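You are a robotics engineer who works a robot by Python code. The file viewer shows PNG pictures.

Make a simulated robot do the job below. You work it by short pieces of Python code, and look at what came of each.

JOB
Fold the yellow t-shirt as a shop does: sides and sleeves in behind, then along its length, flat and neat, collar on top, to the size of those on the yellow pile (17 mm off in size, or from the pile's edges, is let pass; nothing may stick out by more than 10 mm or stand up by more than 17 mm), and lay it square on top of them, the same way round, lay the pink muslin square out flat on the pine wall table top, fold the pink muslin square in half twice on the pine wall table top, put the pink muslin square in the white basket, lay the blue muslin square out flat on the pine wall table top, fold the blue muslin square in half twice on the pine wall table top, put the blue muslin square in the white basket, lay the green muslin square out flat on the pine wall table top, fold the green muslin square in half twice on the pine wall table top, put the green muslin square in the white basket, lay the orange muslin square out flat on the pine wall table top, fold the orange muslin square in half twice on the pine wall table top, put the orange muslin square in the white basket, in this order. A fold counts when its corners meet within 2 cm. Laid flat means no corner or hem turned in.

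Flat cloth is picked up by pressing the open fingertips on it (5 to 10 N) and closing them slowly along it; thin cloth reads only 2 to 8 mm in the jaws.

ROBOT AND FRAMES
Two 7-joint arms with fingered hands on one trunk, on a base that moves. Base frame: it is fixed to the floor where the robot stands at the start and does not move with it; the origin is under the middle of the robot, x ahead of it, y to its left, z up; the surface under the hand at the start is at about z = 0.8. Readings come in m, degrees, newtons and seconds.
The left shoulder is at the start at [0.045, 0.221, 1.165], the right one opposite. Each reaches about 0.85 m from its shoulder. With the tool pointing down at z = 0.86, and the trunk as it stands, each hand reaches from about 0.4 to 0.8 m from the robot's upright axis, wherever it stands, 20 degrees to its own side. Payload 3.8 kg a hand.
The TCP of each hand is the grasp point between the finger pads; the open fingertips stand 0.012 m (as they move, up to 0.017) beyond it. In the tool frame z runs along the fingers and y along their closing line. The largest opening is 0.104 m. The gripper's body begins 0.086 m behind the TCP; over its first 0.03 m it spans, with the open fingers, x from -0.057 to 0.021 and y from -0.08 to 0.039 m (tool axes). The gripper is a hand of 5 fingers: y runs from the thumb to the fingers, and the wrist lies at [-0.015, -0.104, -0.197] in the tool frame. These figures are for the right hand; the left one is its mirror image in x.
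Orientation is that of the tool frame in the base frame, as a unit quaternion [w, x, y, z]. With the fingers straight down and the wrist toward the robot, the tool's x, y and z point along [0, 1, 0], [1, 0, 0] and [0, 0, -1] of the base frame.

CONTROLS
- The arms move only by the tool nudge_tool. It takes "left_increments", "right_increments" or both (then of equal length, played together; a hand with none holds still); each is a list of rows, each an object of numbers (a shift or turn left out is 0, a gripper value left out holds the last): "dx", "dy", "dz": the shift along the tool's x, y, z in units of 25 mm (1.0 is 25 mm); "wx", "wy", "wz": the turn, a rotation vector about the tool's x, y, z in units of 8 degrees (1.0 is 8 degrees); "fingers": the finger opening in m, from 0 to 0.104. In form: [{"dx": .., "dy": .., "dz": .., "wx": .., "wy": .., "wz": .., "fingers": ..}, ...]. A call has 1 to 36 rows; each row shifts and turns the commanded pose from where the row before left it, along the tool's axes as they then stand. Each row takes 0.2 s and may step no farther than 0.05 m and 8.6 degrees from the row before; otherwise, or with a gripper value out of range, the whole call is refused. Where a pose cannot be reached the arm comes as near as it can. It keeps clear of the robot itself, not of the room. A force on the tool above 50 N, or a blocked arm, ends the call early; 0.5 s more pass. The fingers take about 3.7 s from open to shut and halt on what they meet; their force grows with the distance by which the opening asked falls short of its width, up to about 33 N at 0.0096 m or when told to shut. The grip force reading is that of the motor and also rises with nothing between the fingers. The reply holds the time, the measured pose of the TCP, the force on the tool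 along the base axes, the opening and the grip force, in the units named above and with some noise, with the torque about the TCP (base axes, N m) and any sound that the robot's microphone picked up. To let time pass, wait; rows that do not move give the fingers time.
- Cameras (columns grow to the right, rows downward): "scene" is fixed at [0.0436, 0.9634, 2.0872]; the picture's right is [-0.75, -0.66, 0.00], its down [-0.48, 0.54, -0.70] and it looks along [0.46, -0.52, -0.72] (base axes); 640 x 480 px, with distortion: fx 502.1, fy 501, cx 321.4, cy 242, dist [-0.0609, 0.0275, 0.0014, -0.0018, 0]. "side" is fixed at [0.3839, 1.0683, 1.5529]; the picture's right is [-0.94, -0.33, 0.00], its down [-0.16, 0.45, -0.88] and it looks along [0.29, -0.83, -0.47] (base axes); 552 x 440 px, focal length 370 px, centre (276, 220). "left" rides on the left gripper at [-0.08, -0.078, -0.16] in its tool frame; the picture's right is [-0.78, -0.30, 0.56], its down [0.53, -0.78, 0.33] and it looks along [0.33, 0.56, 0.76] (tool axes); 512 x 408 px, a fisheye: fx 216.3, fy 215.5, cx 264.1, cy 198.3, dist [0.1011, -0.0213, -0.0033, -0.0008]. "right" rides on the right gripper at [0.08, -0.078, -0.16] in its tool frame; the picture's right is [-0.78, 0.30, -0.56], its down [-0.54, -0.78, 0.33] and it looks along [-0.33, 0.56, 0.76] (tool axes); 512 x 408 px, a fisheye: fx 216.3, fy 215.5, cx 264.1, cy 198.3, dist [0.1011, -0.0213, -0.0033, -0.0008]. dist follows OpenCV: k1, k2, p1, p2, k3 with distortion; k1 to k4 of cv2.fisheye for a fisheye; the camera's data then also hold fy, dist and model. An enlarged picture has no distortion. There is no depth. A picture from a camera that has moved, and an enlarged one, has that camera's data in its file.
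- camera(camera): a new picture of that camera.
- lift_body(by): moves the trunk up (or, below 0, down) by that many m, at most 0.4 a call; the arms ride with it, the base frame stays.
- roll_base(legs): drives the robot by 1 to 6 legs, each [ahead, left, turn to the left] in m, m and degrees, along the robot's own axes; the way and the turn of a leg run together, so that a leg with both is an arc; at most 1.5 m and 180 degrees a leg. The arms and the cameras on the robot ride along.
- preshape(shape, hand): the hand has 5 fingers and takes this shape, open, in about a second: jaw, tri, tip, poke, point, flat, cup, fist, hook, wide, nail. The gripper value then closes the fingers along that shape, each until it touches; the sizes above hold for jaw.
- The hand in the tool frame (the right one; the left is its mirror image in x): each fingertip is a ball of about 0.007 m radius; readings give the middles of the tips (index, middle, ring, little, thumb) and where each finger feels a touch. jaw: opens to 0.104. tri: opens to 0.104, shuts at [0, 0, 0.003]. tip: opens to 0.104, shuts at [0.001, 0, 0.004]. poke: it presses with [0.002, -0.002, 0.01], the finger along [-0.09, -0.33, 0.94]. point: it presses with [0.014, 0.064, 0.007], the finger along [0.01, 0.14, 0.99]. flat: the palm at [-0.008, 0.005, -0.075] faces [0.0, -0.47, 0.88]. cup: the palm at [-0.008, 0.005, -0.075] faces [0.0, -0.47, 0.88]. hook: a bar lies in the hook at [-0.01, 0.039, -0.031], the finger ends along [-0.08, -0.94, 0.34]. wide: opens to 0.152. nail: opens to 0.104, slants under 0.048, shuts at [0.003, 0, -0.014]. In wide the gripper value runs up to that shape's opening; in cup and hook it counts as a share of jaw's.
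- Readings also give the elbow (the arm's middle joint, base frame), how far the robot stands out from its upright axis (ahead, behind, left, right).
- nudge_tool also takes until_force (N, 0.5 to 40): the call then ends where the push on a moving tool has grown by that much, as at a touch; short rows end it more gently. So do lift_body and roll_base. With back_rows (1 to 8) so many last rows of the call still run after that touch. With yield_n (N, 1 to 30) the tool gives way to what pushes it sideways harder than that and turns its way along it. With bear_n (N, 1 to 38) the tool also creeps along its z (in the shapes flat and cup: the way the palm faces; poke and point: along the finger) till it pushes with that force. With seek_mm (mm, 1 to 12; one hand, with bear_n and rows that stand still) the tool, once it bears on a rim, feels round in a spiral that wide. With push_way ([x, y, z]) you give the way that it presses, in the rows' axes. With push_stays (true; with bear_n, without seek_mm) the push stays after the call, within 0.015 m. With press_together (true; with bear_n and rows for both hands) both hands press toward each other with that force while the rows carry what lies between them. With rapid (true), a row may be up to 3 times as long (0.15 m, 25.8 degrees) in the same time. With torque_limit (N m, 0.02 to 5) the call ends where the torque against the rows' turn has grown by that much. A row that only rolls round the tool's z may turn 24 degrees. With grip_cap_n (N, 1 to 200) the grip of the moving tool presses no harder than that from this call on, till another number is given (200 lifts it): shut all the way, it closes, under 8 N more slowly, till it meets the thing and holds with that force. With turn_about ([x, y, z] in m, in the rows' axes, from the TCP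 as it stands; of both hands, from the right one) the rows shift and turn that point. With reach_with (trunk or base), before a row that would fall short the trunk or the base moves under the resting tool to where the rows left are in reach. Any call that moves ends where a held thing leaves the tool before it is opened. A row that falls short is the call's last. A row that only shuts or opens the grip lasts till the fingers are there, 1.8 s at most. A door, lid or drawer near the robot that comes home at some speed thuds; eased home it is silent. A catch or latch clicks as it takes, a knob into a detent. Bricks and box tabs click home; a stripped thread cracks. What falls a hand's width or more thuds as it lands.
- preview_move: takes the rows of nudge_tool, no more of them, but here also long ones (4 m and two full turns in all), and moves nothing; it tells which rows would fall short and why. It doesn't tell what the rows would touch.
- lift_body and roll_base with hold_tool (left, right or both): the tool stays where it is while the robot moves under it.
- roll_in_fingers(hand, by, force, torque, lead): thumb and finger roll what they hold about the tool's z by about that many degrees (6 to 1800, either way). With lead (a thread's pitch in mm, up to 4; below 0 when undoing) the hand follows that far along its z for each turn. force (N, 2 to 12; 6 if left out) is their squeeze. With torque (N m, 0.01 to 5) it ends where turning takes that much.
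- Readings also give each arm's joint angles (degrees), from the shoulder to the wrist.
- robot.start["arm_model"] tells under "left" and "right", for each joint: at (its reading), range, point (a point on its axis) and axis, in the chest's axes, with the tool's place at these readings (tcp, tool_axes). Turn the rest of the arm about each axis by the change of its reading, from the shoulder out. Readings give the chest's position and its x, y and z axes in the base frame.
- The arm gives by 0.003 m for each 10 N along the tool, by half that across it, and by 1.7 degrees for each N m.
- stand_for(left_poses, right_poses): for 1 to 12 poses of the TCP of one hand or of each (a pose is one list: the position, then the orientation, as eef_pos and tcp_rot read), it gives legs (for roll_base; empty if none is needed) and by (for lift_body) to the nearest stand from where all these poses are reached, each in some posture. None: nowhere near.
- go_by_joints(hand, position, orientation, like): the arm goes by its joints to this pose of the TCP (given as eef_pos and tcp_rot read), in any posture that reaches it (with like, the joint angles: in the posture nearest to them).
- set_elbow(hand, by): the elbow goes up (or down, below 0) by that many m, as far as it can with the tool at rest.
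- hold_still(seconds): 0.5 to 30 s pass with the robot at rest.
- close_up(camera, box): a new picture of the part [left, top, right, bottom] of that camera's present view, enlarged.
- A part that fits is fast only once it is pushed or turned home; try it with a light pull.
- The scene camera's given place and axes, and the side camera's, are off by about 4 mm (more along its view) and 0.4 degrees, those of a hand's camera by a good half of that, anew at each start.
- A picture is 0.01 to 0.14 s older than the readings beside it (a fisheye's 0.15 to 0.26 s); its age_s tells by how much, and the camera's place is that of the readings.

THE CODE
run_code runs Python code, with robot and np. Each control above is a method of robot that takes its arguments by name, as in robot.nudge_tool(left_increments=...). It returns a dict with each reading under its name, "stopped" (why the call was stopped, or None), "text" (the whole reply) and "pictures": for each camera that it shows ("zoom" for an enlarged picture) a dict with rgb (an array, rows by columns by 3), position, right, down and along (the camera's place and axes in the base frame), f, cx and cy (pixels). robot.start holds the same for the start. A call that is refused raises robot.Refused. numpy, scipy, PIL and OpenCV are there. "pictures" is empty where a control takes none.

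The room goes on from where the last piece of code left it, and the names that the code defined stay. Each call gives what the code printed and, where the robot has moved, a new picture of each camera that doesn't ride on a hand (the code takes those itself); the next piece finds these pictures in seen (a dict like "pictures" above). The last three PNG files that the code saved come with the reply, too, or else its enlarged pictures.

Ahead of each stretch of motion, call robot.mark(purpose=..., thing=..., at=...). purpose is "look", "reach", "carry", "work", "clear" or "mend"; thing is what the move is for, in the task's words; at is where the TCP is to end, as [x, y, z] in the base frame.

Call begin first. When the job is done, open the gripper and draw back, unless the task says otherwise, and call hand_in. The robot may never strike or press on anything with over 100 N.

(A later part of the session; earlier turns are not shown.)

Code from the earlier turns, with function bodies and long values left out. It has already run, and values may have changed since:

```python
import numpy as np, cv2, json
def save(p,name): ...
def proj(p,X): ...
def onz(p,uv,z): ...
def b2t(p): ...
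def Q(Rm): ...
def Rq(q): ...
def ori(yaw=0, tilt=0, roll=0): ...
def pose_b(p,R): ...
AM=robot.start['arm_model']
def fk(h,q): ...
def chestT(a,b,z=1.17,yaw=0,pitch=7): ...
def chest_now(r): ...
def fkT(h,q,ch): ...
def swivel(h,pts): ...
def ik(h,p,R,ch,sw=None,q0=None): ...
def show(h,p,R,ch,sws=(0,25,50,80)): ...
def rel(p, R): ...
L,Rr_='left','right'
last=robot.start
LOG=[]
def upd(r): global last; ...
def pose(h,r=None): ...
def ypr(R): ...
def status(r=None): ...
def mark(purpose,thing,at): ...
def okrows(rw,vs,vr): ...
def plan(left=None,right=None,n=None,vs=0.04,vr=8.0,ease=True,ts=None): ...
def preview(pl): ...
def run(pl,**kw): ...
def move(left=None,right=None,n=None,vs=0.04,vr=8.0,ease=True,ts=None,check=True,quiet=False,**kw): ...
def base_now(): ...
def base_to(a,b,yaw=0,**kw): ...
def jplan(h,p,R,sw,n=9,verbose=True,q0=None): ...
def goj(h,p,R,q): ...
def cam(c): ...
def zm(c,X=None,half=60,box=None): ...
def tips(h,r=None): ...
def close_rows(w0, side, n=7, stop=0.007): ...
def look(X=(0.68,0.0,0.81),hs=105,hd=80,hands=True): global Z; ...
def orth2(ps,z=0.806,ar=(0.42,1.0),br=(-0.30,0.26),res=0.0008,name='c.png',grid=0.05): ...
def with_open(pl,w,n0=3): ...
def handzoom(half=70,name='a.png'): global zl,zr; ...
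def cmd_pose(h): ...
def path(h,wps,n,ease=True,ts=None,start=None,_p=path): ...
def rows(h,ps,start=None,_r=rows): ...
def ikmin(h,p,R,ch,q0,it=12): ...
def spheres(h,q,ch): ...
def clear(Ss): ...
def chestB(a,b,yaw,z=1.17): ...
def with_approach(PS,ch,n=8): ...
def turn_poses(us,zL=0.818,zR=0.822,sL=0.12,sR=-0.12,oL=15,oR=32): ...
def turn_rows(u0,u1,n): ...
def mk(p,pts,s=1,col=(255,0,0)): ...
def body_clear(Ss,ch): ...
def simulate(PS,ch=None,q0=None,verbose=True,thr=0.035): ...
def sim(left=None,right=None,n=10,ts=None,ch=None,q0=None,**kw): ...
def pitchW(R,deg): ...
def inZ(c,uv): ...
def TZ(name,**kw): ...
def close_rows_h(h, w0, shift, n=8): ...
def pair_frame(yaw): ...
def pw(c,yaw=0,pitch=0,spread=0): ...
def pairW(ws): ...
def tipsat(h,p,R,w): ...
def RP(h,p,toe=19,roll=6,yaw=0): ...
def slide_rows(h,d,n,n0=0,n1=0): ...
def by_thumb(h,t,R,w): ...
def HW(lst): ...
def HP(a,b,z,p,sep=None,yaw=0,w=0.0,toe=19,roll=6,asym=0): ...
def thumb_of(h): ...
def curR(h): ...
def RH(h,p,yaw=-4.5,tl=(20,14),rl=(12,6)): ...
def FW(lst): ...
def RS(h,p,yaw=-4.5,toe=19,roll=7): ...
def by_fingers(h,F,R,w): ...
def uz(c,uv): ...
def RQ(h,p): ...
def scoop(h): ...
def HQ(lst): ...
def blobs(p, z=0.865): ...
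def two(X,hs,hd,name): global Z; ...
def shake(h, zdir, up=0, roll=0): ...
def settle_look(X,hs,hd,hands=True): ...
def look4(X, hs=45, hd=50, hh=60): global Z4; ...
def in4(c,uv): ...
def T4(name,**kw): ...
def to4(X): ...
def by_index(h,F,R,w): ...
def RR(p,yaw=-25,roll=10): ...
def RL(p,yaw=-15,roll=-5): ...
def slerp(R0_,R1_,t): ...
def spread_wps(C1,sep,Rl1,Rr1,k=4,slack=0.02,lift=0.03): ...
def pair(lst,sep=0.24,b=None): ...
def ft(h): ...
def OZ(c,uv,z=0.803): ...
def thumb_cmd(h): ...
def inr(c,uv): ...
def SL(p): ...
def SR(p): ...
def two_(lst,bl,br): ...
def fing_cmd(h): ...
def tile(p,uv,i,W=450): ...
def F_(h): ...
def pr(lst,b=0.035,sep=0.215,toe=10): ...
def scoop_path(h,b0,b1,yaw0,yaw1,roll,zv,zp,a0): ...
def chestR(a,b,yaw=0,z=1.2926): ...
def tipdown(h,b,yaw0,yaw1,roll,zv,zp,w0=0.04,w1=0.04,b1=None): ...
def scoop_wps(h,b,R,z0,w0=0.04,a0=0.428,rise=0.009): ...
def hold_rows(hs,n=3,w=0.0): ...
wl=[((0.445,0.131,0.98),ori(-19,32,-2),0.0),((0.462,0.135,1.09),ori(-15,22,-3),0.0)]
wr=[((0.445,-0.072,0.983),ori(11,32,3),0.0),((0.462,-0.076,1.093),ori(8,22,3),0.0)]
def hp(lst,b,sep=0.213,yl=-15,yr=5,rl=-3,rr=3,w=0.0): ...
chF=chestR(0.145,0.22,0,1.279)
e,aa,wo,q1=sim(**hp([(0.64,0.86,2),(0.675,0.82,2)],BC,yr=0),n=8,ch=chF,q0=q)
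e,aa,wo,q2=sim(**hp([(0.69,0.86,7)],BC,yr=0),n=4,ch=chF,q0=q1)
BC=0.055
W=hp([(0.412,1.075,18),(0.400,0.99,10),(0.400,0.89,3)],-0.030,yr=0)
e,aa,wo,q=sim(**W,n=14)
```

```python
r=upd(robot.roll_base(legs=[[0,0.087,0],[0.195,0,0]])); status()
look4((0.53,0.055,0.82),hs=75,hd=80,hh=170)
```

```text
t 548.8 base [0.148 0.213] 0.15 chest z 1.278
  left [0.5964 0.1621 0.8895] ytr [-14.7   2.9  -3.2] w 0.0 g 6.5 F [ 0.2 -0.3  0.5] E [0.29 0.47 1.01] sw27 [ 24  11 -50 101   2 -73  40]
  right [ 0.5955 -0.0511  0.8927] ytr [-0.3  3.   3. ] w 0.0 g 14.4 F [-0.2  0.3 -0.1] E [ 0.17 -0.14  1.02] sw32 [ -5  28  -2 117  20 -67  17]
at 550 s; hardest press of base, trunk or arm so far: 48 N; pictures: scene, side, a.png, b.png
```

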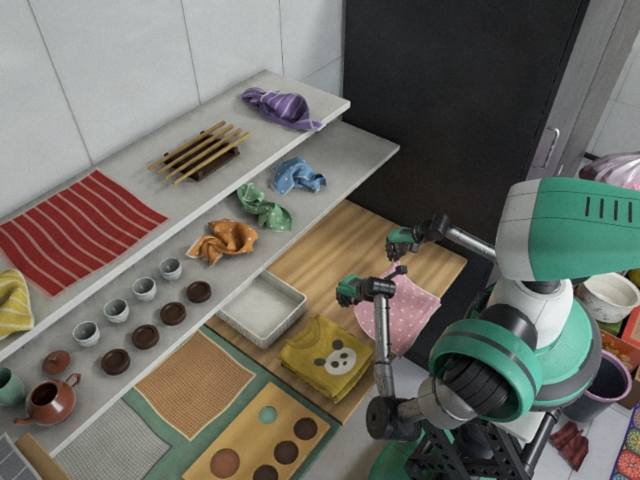

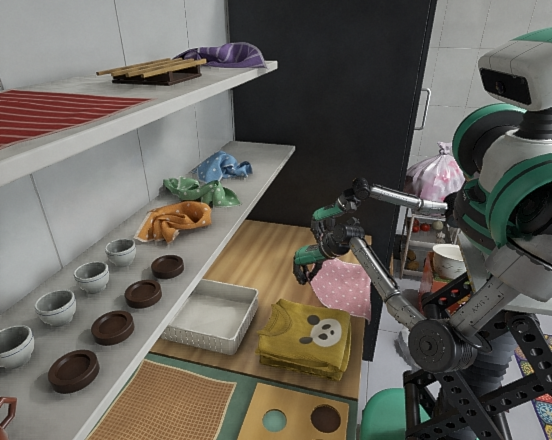

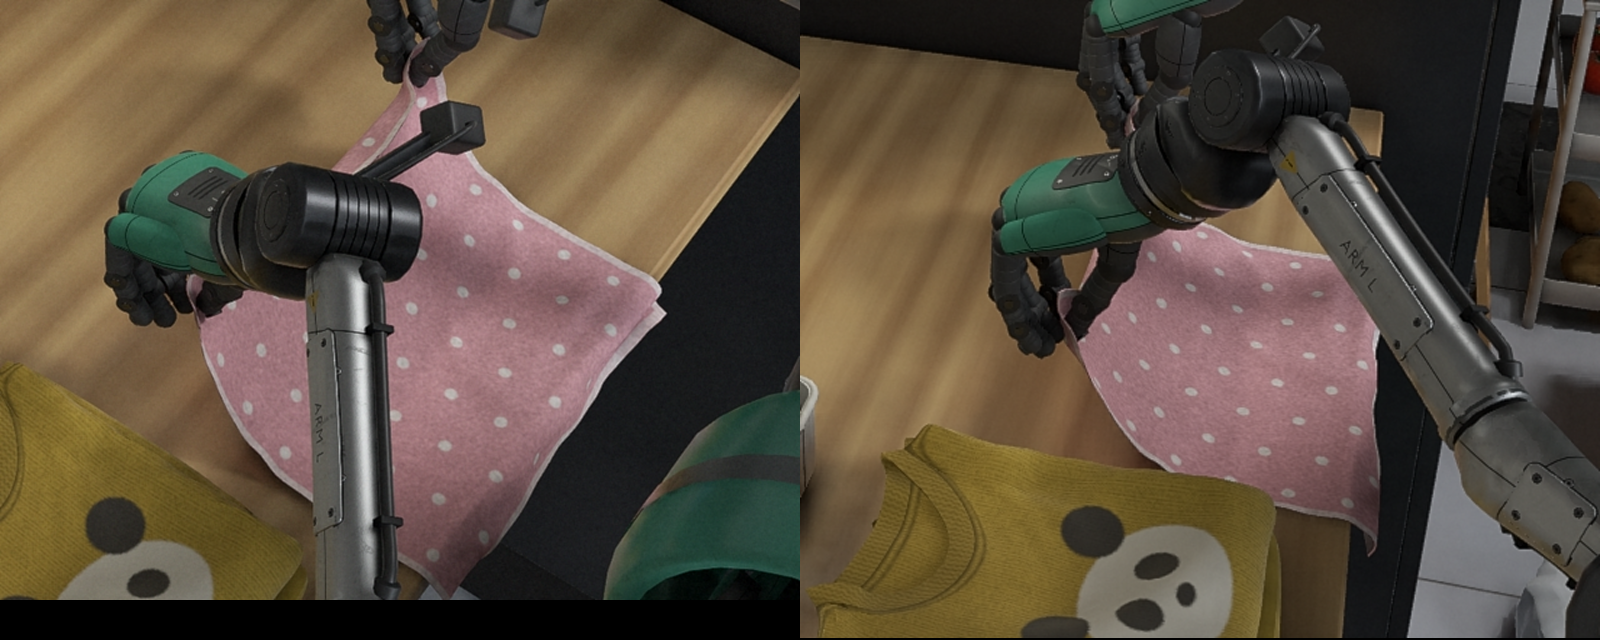

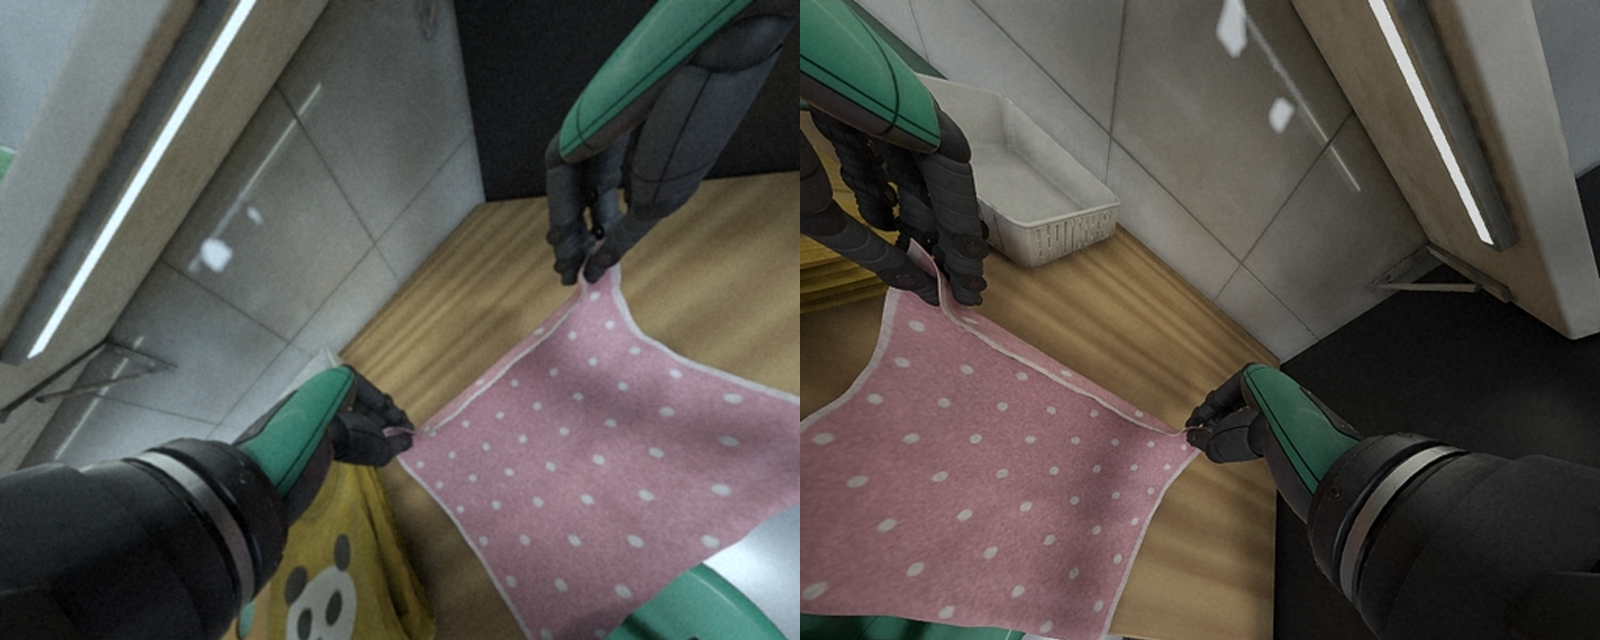

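```python
W=dict(left=[((0.63,0.164,0.868),ori(-12,-8,-3),0.0),((0.660,0.1665,0.838),ori(-8,-18,-3),0.0)],right=[((0.63,-0.053,0.871),ori(1,-8,3),0.0),((0.660,-0.0555,0.841),ori(2,-18,3),0.0)])
e,aa,wo,q=sim(**W,n=8); assert aa[0]>0.005
move(**W,n=9)
ft(L);ft(Rr_)
look4((0.60,0.055,0.82),hs=75,hd=80,hh=150)
```

```text
err {'left': 0, 'right': 0} arm-arm (0.036, 'cam', 'cam', 7) {('left', 'basket'): (0.013, 'knuck', 7), ('left', 'pile'): (0.031, 'knuck', 7)}
   left [ 41.  -3. -44.  62.  16. -76.  32.] sw26 E [0.36 0.4  1.06]
   right [ 24.  24. -14.  80.  28. -79.   7.] sw30 E [ 0.3  -0.12  1.04]
t 552.0 base [0.148 0.213] 0.15 chest z 1.279
  left [0.6614 0.1657 0.8377] ytr [ -8.1 -18.   -3. ] w 0.0 g 13.5 F [ 0.6 -2.6  0.5] E [0.37 0.4  1.07] sw29 [ 42  -2 -47  62  19 -75  34]
  right [ 0.6616 -0.0546  0.8396] ytr [  1.7 -18.2   3. ] w 0.0 g 13.8 F [-0.1  2.3  0.3] E [ 0.3  -0.12  1.04] sw30 [ 24  23 -14  80  28 -79   7]
    left_width: 0.0
    left_gripper_force: 13.5
    left_fingertips: [[-0.0072, 0.0029, 0.0038], [0.0119, 0.001, 0.0036], [0.0276, 0.0003, 0.0003], [0.0424, 0.0014, -0.0116], [0.0, -0.0063, 0.0028]]
    right_width: 0.0
    right_gripper_force: 13.8
    right_fingertips: [[0.0057, 0.0064, 0.0046], [-0.0114, 0.0029, 0.0037], [-0.0283, 0.0001, -0.0002], [-0.0424, 0.001, -0.0125], [0.0002, -0.0041, 0.0028]]
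at 552 s; hardest press of base, trunk or arm so far: 48 N; pictures: scene, side, a.png, b.png
```

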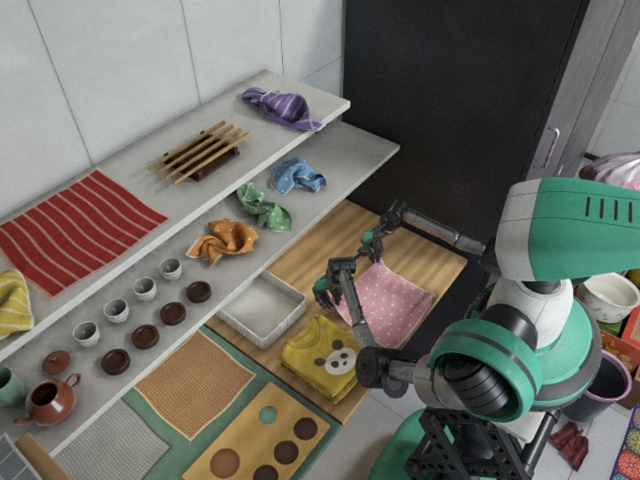

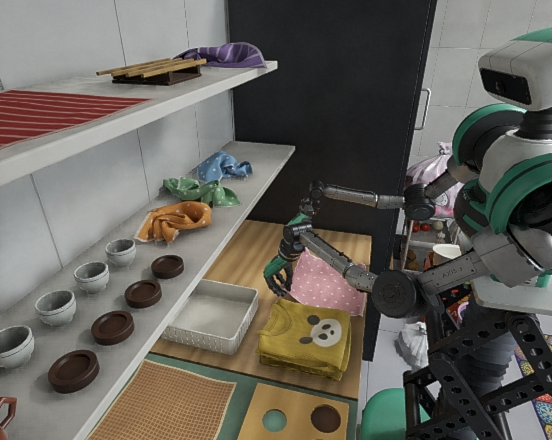

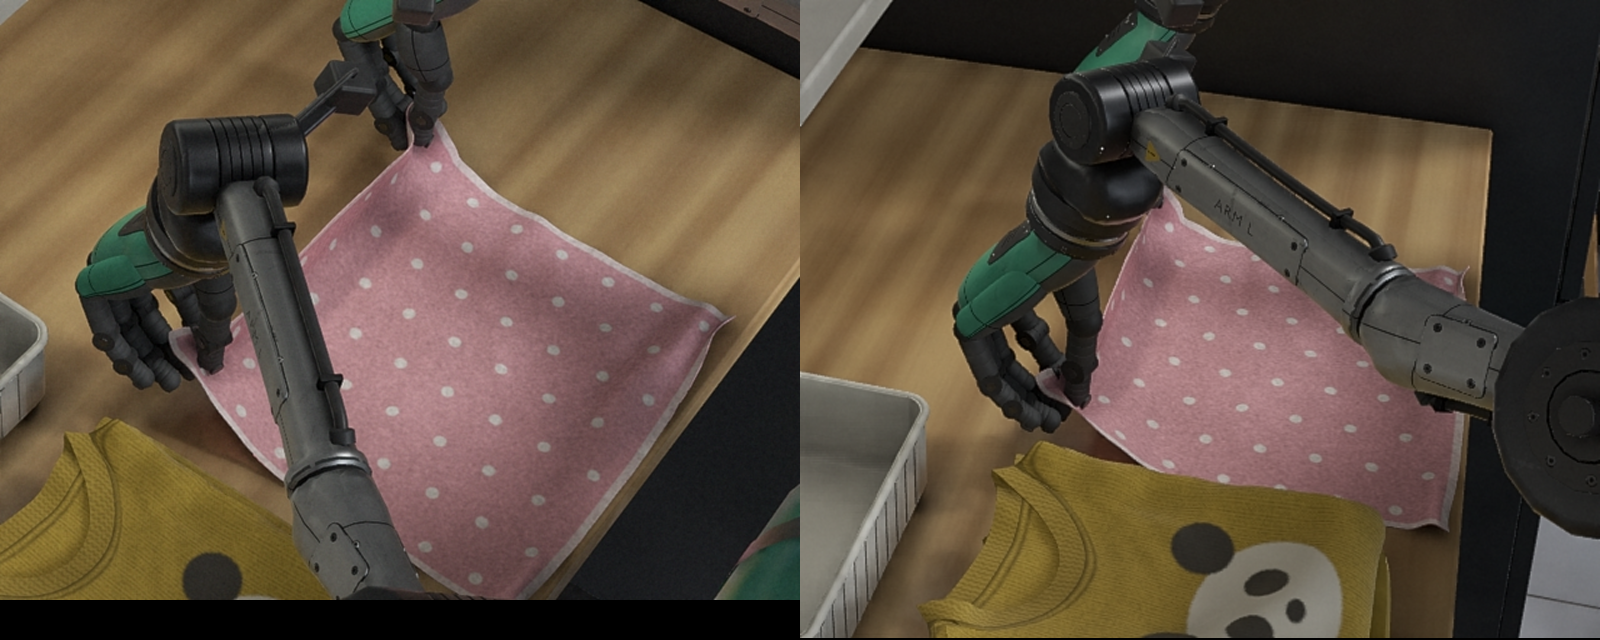

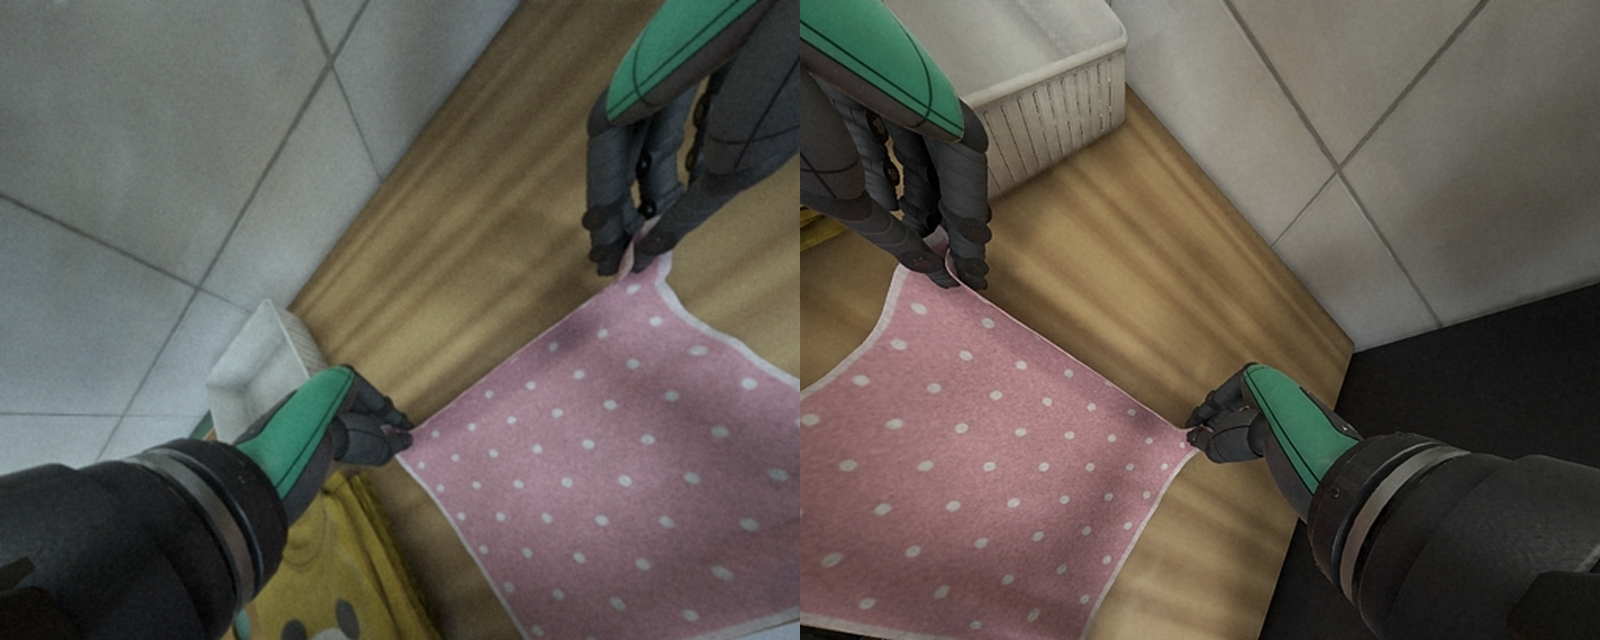

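```python
def lay_release(h,p,yaw,roll,p0=-10,p1=5,w=0.042,fwd=0.006):
    R0_=ori(yaw,p0,roll); t=np.array(p)+R0_@np.array([0,-0.008,0.002]); d=np.array([np.cos(np.radians(yaw)),np.sin(np.radians(yaw)),0])
    return [by_thumb(h,t,ori(yaw,p0+(p1-p0)*0.35,roll),0.014),by_thumb(h,t+d*fwd*0.5,ori(yaw,p0+(p1-p0)*0.8,roll),0.03),by_thumb(h,t+d*fwd+np.array([0,0,0.002]),ori(yaw,p1,roll),w)]
pL=(0.668,0.1645,0.820); pR=(0.668,-0.0535,0.823)
move(left=[(pL,ori(-7,-10,-3),0.0)],right=[(pR,ori(2,-10,3),0.0)],n=4,quiet=True)
mark('clear','pink muslin square',(0.68,0.16,0.86))
wl=lay_release(L,pL,-7,-3); wr=lay_release(Rr_,pR,2,3)
move(left=wl,right=wr,n=9,ease=False,ts=[1/3,2/3,1])
look4((0.60,0.055,0.82),hs=75,hd=80,hh=150)
```

```text
t 556.6 base [0.148 0.213] 0.15 chest z 1.279
  left [0.6939 0.162  0.8265] ytr [-7.3  5.3 -3.1] w 0.0406 g 0.0 F [ 0.1 -0.   0.4] E [0.34 0.43 1.04] sw30 [ 34   3 -51  71  -1 -56  48]
  right [ 0.6945 -0.0525  0.8283] ytr [1.9 4.5 3.2] w 0.0413 g 0.2 F [-0.1 -0.1  0.1] E [ 0.25 -0.12  1.02] sw29 [ 13  23 -10  87  22 -53   8]
at 557 s; hardest press of base, trunk or arm so far: 48 N; pictures: scene, side, a.png, b.png
```

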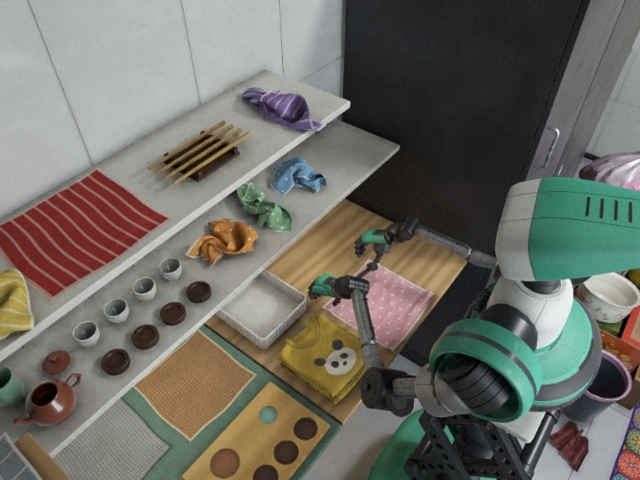

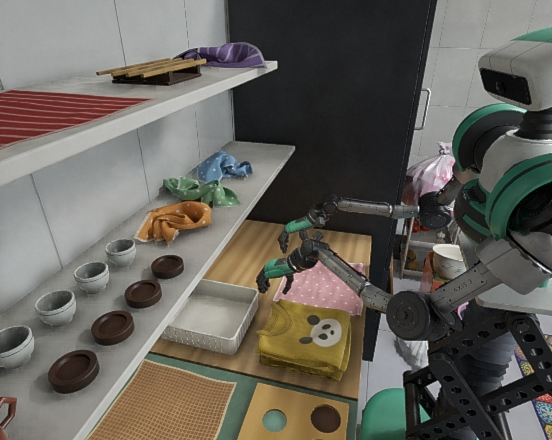

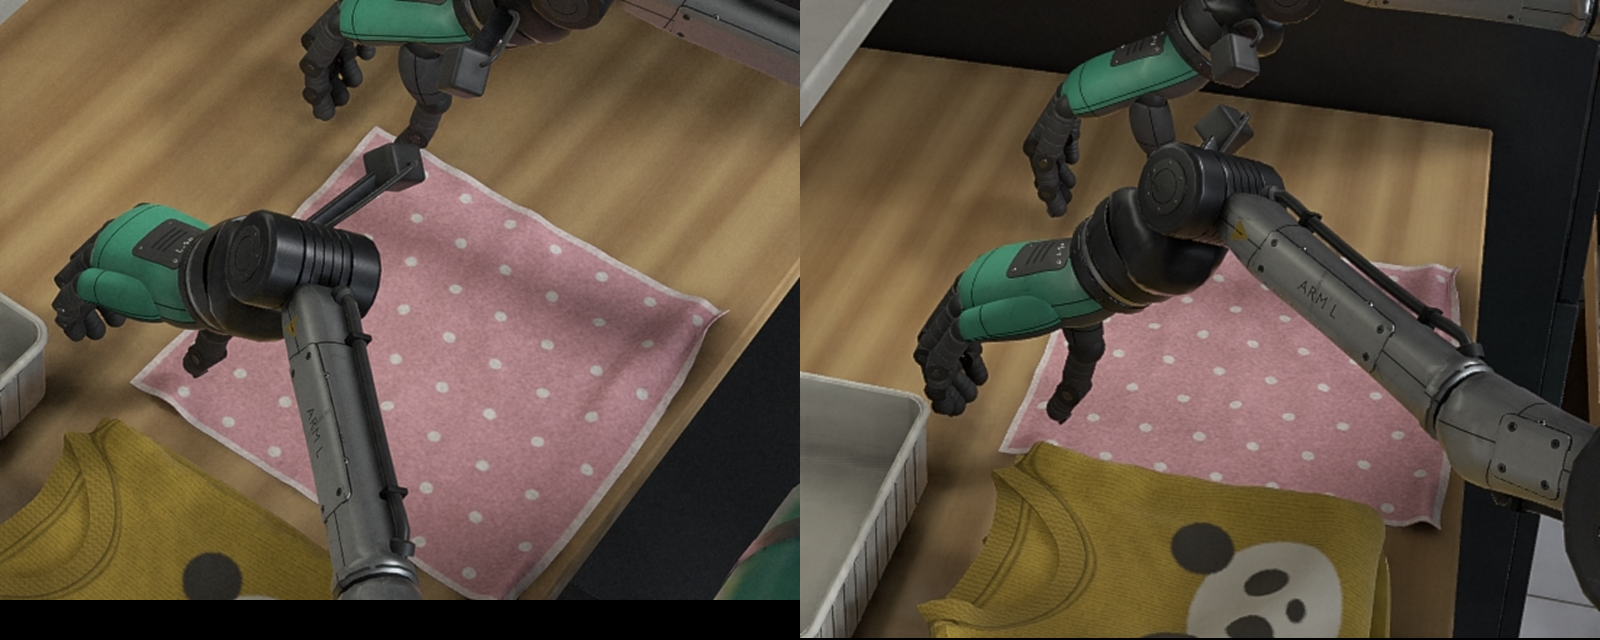

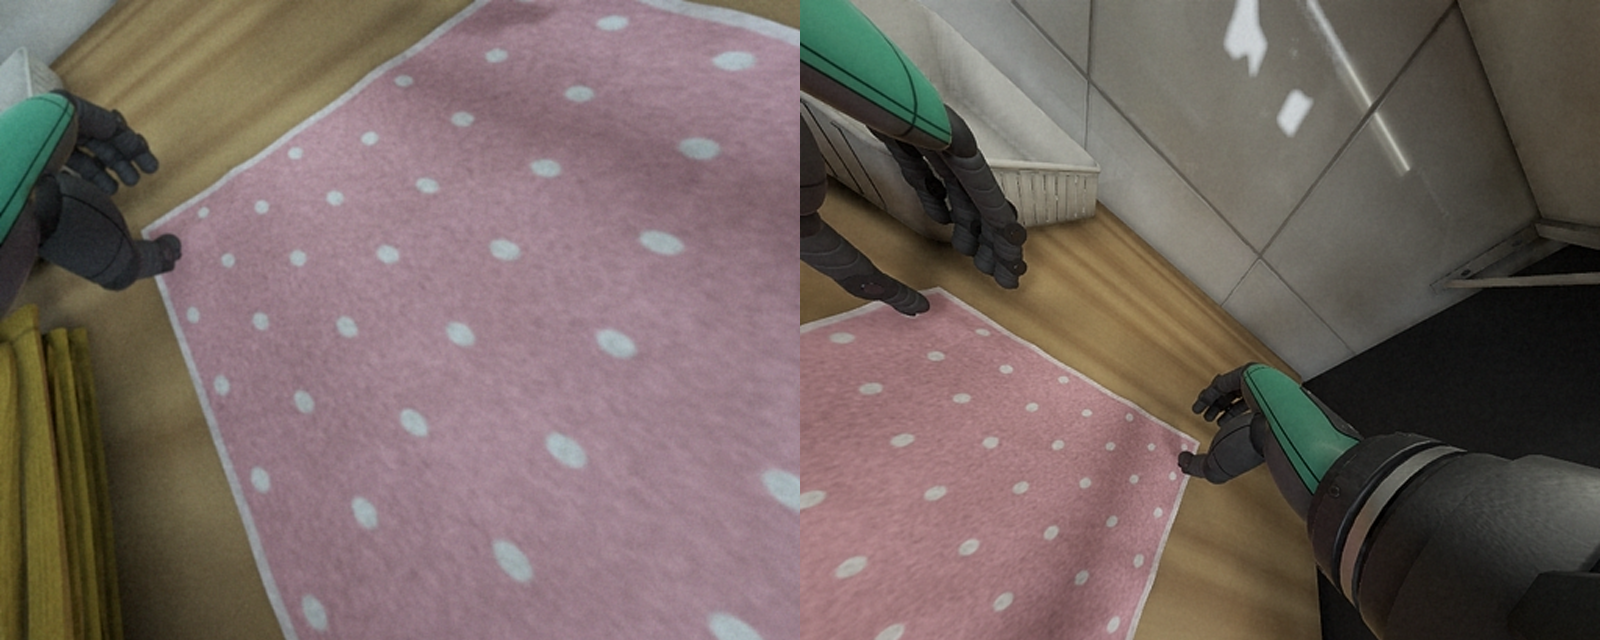

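```python
def O4(c,uv,z=0.803):
    p,px=in4(c,uv); X=onz(p,px,z); print(c,uv,np.round(X,4)); return X
FL=T4('FL',scene=(131,382),side=(999,451),right=(937,288))
FR=T4('FR',scene=(376,127),right=(1199,443))
NR=T4('NR',scene=(729,312),side=(1460,268))
O4('side',(1441,530),0.808)
O4('scene',(131,382));O4('scene',(376,127));O4('side',(999,451))
ps=[zm('scene',(0.57,0.055,0.8),95),zm('side',(0.57,0.055,0.8),95)]
orth2(ps,0.803,(0.40,0.76),(-0.14,0.24),0.0005,grid=0.02)
```

```text
FL [0.7006 0.1927 0.8018] [array([0.5, 1.4]), array([1.3, 0.2]), array([ 1.5, -0.8])]
FR [ 0.6994 -0.0706  0.8022] [array([0.3, 0.3]), array([ 0.1, -0.1])]
NR [ 0.4406 -0.0723  0.8055] [array([0.1, 0.1]), array([ 0., -0.])]
side (1441, 530) [0.437  0.1994 0.808 ]
scene (131, 382) [0.701  0.1927 0.803 ]
scene (376, 127) [ 0.6992 -0.0701  0.803 ]
side (999, 451) [0.7013 0.1941 0.803 ]
at 557 s; hardest press of base, trunk or arm so far: 48 N; pictures: c.png
```

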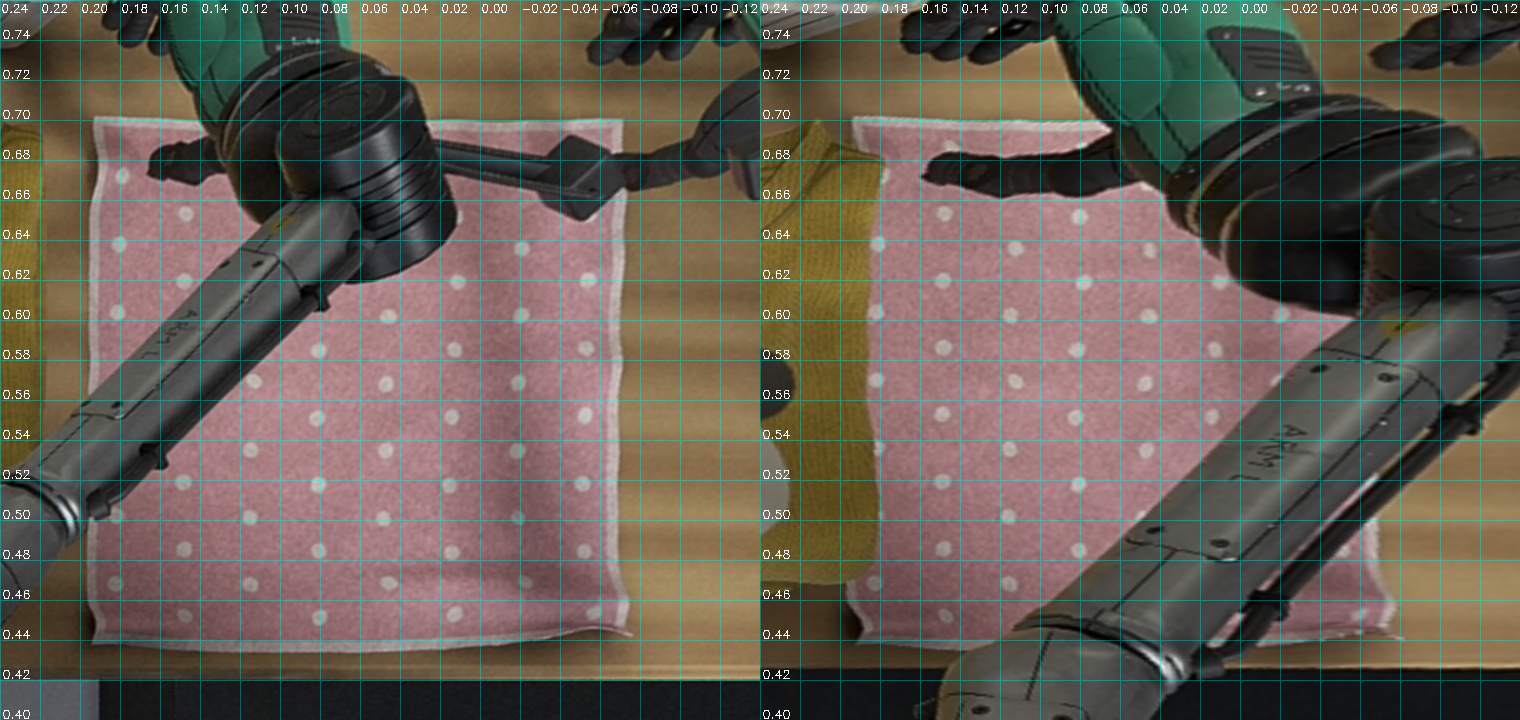

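```python
CB=0.0615; AN,AF=0.478,0.655
mark('reach','pink muslin square',(AN,CB,0.81))
RpL,RpR=ori(-90,1,0),ori(90,1,0)
wl=[((0.675,0.155,0.865),ori(-14,3,-2),0.046),((0.56,0.12,0.88),ori(-55,1,0),0.05),((AN+0.005,CB-0.003,0.85),ori(-86,1,0),0.05),((AN,CB-0.006,0.826),RpL,0.05)]
wr=[((0.692,-0.05,0.865),ori(6,3,2),0.046),((0.68,-0.01,0.88),ori(35,1,0),0.05),((AF,CB-0.005,0.85),ori(84,1,0),0.05),((AF,CB,0.829),RpR,0.05)]
e,aa,wo,q=sim(left=wl,right=wr,n=20,ts=[0.15,0.5,0.85,1]); assert aa[0]>0.005
move(left=wl,right=wr,ts=[0.15,0.5,0.85,1])
ft(L);ft(Rr_)
look4((0.57,0.06,0.82),hs=60,hd=65,hh=150)
```

```text
err {'left': 0.0002, 'right': 0.0002} arm-arm (0.039, 'cam', 'cam', 0) {('left', 'basket'): (0.018, 'knuck', 0)}
   left [ 38.  10. -71.  86.  54. -55. -29.] sw45 E [0.34 0.46 1.05]
   right [ 38.  22. -30.  61.  71. -79. -82.] sw38 E [ 0.35 -0.1   1.07]
t 561.8 base [0.148 0.213] 0.15 chest z 1.279
  left [0.4786 0.0554 0.8251] ytr [-89.9   1.    0.1] w 0.049 g 0.1 F [-0.1 -0.1  0.2] E [0.34 0.46 1.05] sw44 [ 38  10 -71  86  54 -55 -29]
  right [0.6543 0.0607 0.8297] ytr [90.1  0.9 -0.3] w 0.0486 g 0.1 F [-0.1  0.   0.1] E [ 0.35 -0.11  1.07] sw38 [ 37  22 -30  62  71 -79 -82]
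    left_width: 0.049
    left_gripper_force: 0.1
    left_fingertips: [[-0.0063, 0.0321, 0.0048], [0.0113, 0.0333, 0.0042], [0.0281, 0.0319, 0.0], [0.042, 0.0334, -0.0121], [0.0009, -0.0315, 0.0028]]
    right_width: 0.0486
    right_gripper_force: 0.1
    right_fingertips: [[0.0063, 0.0308, 0.0036], [-0.0109, 0.032, 0.0044], [-0.0275, 0.0318, -0.0003], [-0.042, 0.0338, -0.012], [-0.0001, -0.033, 0.0035]]
at 562 s; hardest press of base, trunk or arm so far: 48 N; pictures: scene, side, a.png, b.png
```

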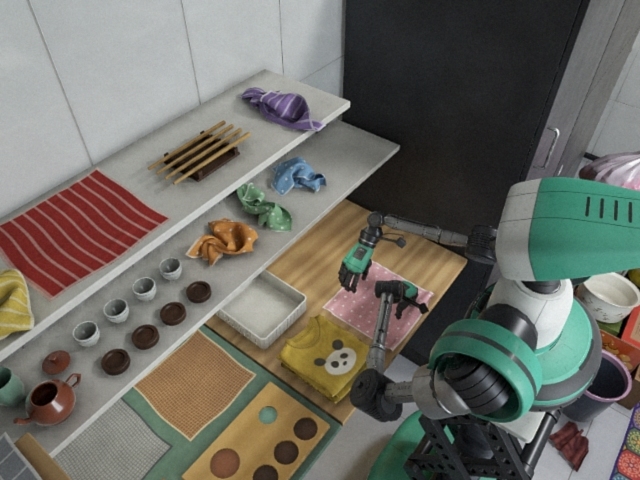

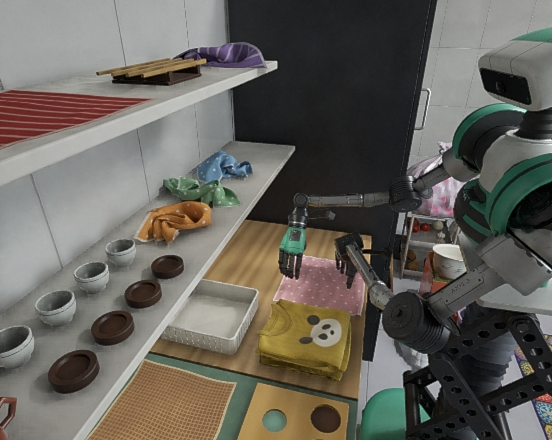

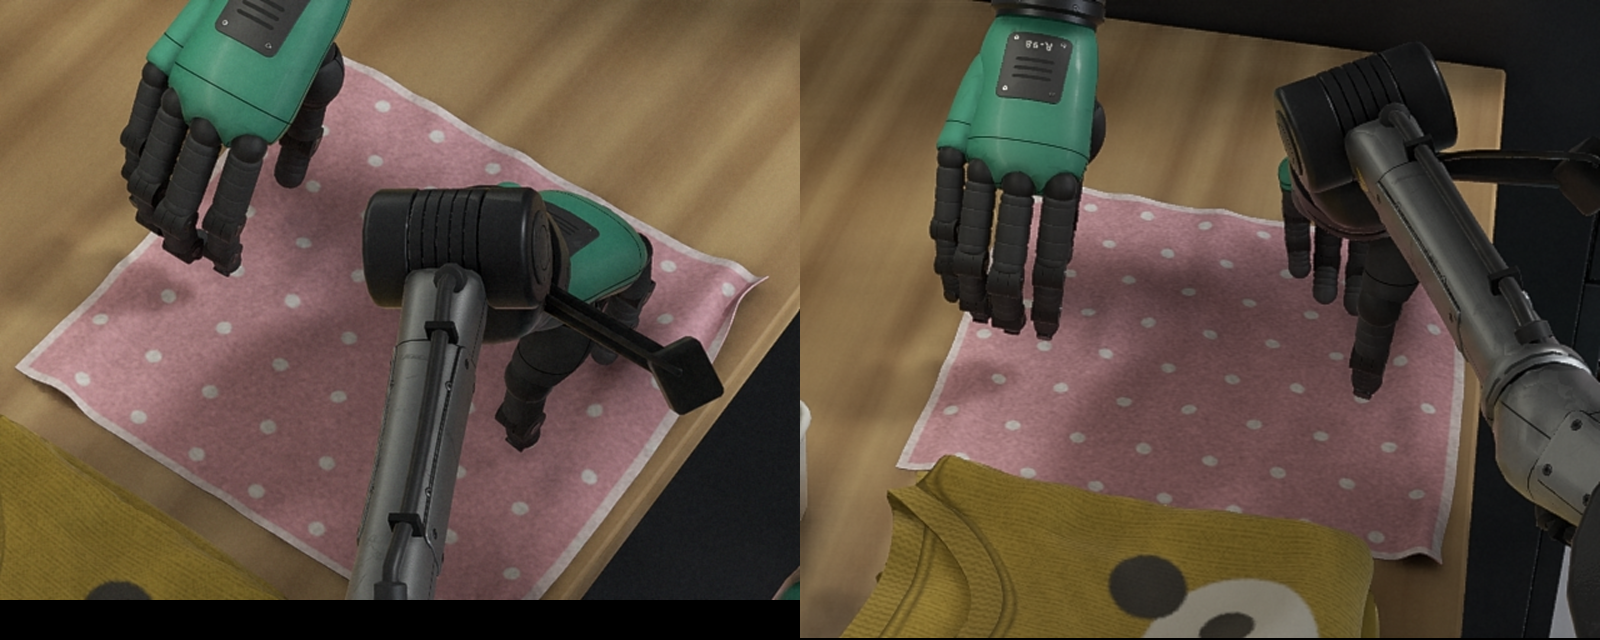

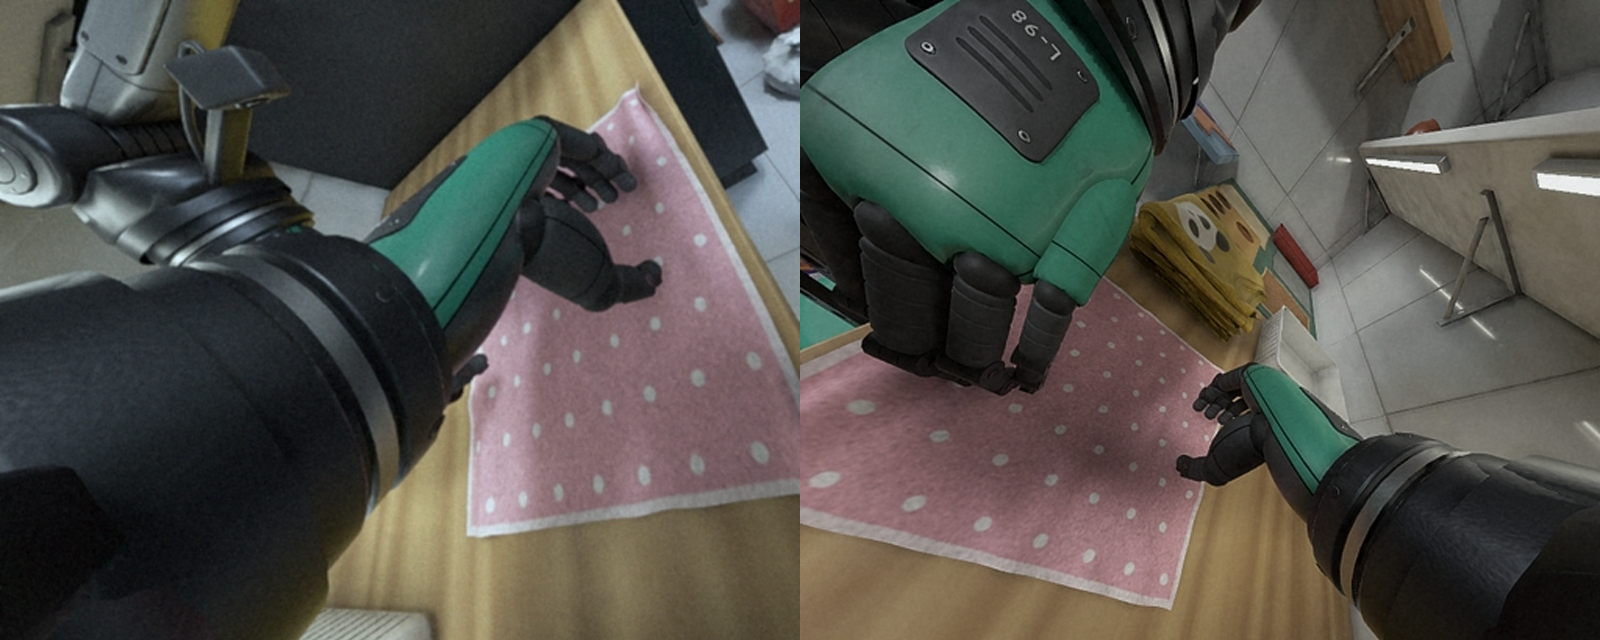

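```python
O4('left',(468,537),0.800); O4('left',(637,88),0.803); O4('right',(1172,608),0.803)
def overlay(X,hs=45,hd=50,cams=('scene','side'),pts=None,name='c.png'):
    ims=[]
    for c,h_ in zip(cams,(hs,hd)):
        p=zm(c,X,h_); s=800/p['rgb'].shape[1]; im=cv2.resize(p['rgb'],None,fx=s,fy=s,interpolation=cv2.INTER_CUBIC).copy()
        P=[]
        for h in(L,Rr_):
            pp,R=pose(h); P+=[pp+R@np.array(t) for t in last[h+'_fingertips']]
        for Xp in P+list(pts or []):
            u,v=proj(p,np.array(Xp,float)); d=np.linalg.norm(np.array(Xp)-np.array(p['position'])); rad=p['f']*0.007/d*s
            cv2.circle(im,(int(round((u+0.5)*s-0.5)),int(round((v+0.5)*s-0.5))),int(rad),(0,255,255),1)
        ims.append(np.pad(im,((0,max(0,640-im.shape[0])),(0,0),(0,0)))[:640])
    save(np.hstack(ims),name)
overlay((0.57,0.06,0.83),40,45)
```

```text
left (468, 537) [0.6984 0.1875 0.8   ]
left (637, 88) [ 0.441 -0.074  0.803]
right (1172, 608) [ 0.6991 -0.0737  0.803 ]
at 562 s; hardest press of base, trunk or arm so far: 48 N; pictures: c.png
```

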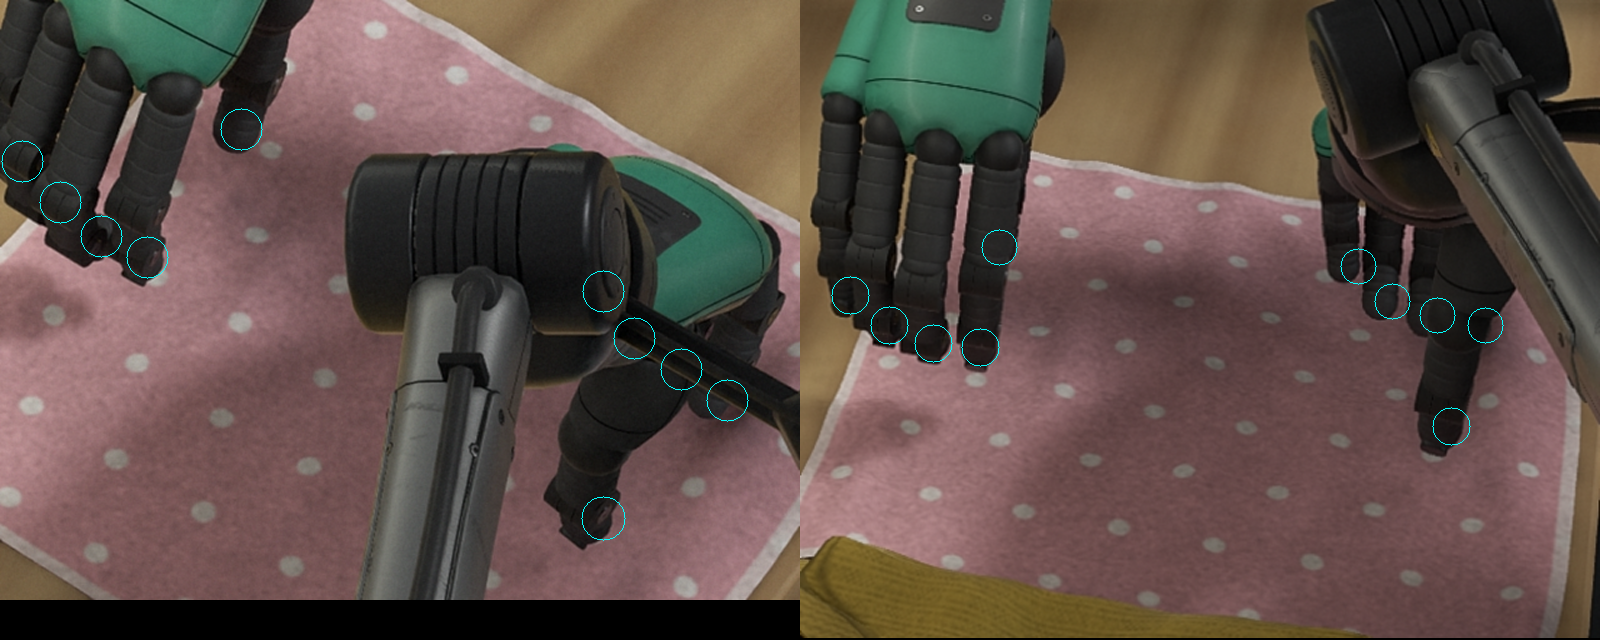

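```python
mark('work','pink muslin square',(AN,CB,0.81))
move(left=[((AN,0.0565,0.8095),RpL,0.05)],right=[((AF,0.059,0.8125),RpR,0.05)],n=5)
ft(L);ft(Rr_)
print([l for l in last['text'].split('\n') if 'torque' in l or 'touch' in l])
```

```text
t 563.3 base [0.148 0.213] 0.15 chest z 1.279
  left [0.4777 0.0565 0.8118] ytr [-89.8   0.9   0.1] w 0.049 g 0.0 F [0.7 0.  4.9] E [0.34 0.45 1.04] sw44 [ 37  10 -72  84  54 -54 -30]
  right [0.6549 0.0596 0.8121] ytr [90.1  0.9 -0.4] w 0.049 g 0.1 F [-0.1  0.3  1.3] E [ 0.35 -0.1   1.07] sw38 [ 37  21 -30  58  71 -78 -84]
    left_width: 0.049
    left_gripper_force: 0.0
    left_fingertips: [[-0.0063, 0.0321, 0.0048], [0.0108, 0.0311, 0.0037], [0.0281, 0.0319, 0.0], [0.042, 0.0334, -0.0121], [0.0011, -0.0333, 0.0028]]
    right_width: 0.049
    right_gripper_force: 0.1
    right_fingertips: [[0.0063, 0.0308, 0.0036], [-0.0109, 0.032, 0.0044], [-0.0275, 0.0318, -0.0003], [-0.042, 0.0338, -0.012], [-0.0001, -0.033, 0.0035]]
['left_ft_torque: [0.22, 0.03, -0.02]', 'right_ft_torque: [-0.05, -0.04, 0.0]']
at 563 s; hardest press of base, trunk or arm so far: 48 N; pictures: scene, side
```

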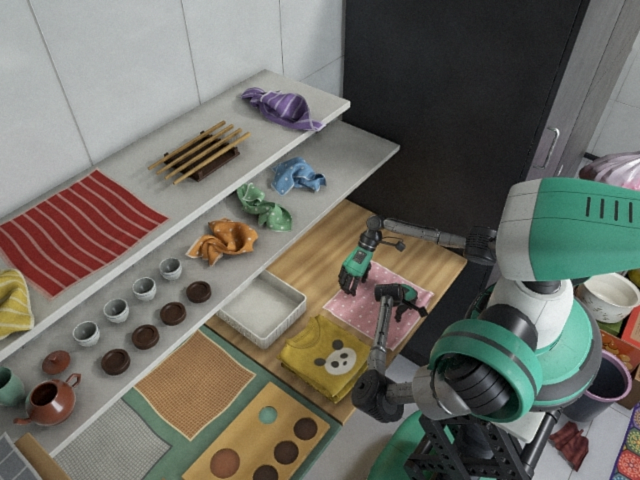

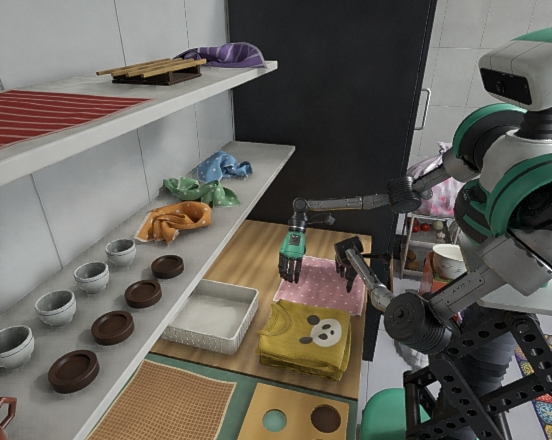

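```python
for r in LOG[-3:]:
    print(r['time'],[ (b2t(r[h+'_force']).round(1).tolist(),b2t(r[h+'_ft_torque']).round(3).tolist()) for h in(L,Rr_)])
for r in LOG:
    if 414<r['time']<420 or 484<r['time']<494: print(r['time'],[ (b2t(r[h+'_force']).round(1).tolist(),b2t(r[h+'_ft_torque']).round(3).tolist()) for h in(L,Rr_)])
print(last['text'])
```

```text
556.6 [([0.1, -0.0, 0.4], [0.033, 0.038, 0.0]), ([-0.1, -0.1, 0.1], [-0.002, -0.02, 0.0])]
561.8 [([-0.1, -0.1, 0.2], [0.058, -0.034, 0.01]), ([-0.1, 0.0, 0.1], [-0.021, -0.018, -0.01])]
563.3 [([0.7, 0.0, 4.9], [0.222, 0.013, -0.02]), ([-0.1, 0.3, 1.3], [-0.053, -0.036, 0.0])]
414.7 [([0.5, 0.1, 0.2], [0.015, 0.059, 0.0]), ([0.4, -0.1, 0.3], [0.015, 0.069, 0.03])]
416.1 [([0.8, -0.4, 2.7], [0.071, 0.005, 0.01]), ([0.3, -1.3, 5.7], [0.011, 0.009, 0.04])]
419.0 [([1.3, -1.0, 6.9], [0.045, -0.064, 0.04]), ([1.7, 0.4, 6.9], [0.0, 0.0, 0.06])]
484.1 [([0.2, -0.2, 0.3], [0.079, -0.016, 0.0]), ([0.4, -0.3, 0.1], [0.023, 0.038, 0.03])]
485.8 [([-0.0, -0.3, 4.2], [0.219, -0.017, 0.01]), ([0.3, -0.5, 0.2], [0.033, 0.038, 0.05])]
490.6 [([-0.2, -1.0, 5.8], [0.002, 0.02, 0.01]), ([0.2, -0.4, 0.3], [0.024, 0.048, 0.05])]
493.1 [([0.1, -0.2, 0.2], [0.079, -0.016, 0.0]), ([0.3, -0.4, 0.3], [0.034, 0.058, 0.05])]
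time: 563.3
left_eef_pos: [0.472, 0.0926, 0.8118]
left_tcp_rot: [0.008, 0.999, 0.04, 0.001]
left_force: [0.7, 0.1, 4.9]
left_ft_torque: [0.22, 0.03, -0.02]
left_width: 0.049
left_gripper_force: 0.0
left_shape: jaw
left_fingertips: [[-0.0063, 0.0321, 0.0048], [0.0108, 0.0311, 0.0037], [0.0281, 0.0319, 0.0], [0.042, 0.0334, -0.0121], [0.0011, -0.0333, 0.0028]]
left_joint angles: [36.8, 9.7, -71.5, 83.9, 54.0, -53.9, -30.3]
left_elbow: [0.306, 0.479, 1.0428]
right_eef_pos: [0.6485, 0.1091, 0.8121]
right_tcp_rot: [0.003, -0.039, 0.999, 0.008]
right_force: [-0.1, 0.3, 1.3]
right_ft_torque: [-0.05, -0.04, 0.0]
right_width: 0.049
right_gripper_force: 0.1
right_shape: jaw
right_fingertips: [[0.0063, 0.0308, 0.0036], [-0.0109, 0.032, 0.0044], [-0.0275, 0.0318, -0.0003], [-0.042, 0.0338, -0.012], [-0.0001, -0.033, 0.0035]]
right_joint angles: [37.4, 20.9, -30.1, 57.8, 71.0, -77.8, -84.5]
right_elbow: [0.3558, -0.0731, 1.066]
left joints allow a turn about the tool's z of: [70.0, -100.0]
right joints allow a turn about the tool's z of: [120.0, -30.0]
trunk travel left (down, up): [-0.349, 0.107]
robot x, y, heading: [0.1315, 0.2237, 4.5]
stands out: [0.57, 0.37, 0.34, 0.38]
chest position: [0.1098, 0.2206, 1.2786]
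chest axes: [[0.9965, 0.0772, -0.0315], [-0.0772, 0.997, -0.0001], [0.0314, 0.0025, 0.9995]]
hardest press of base, trunk or arm so far: 48 N
stops so far: 2
at 563 s; hardest press of base, trunk or arm so far: 48 N; pictures: none, as the robot has not moved
```

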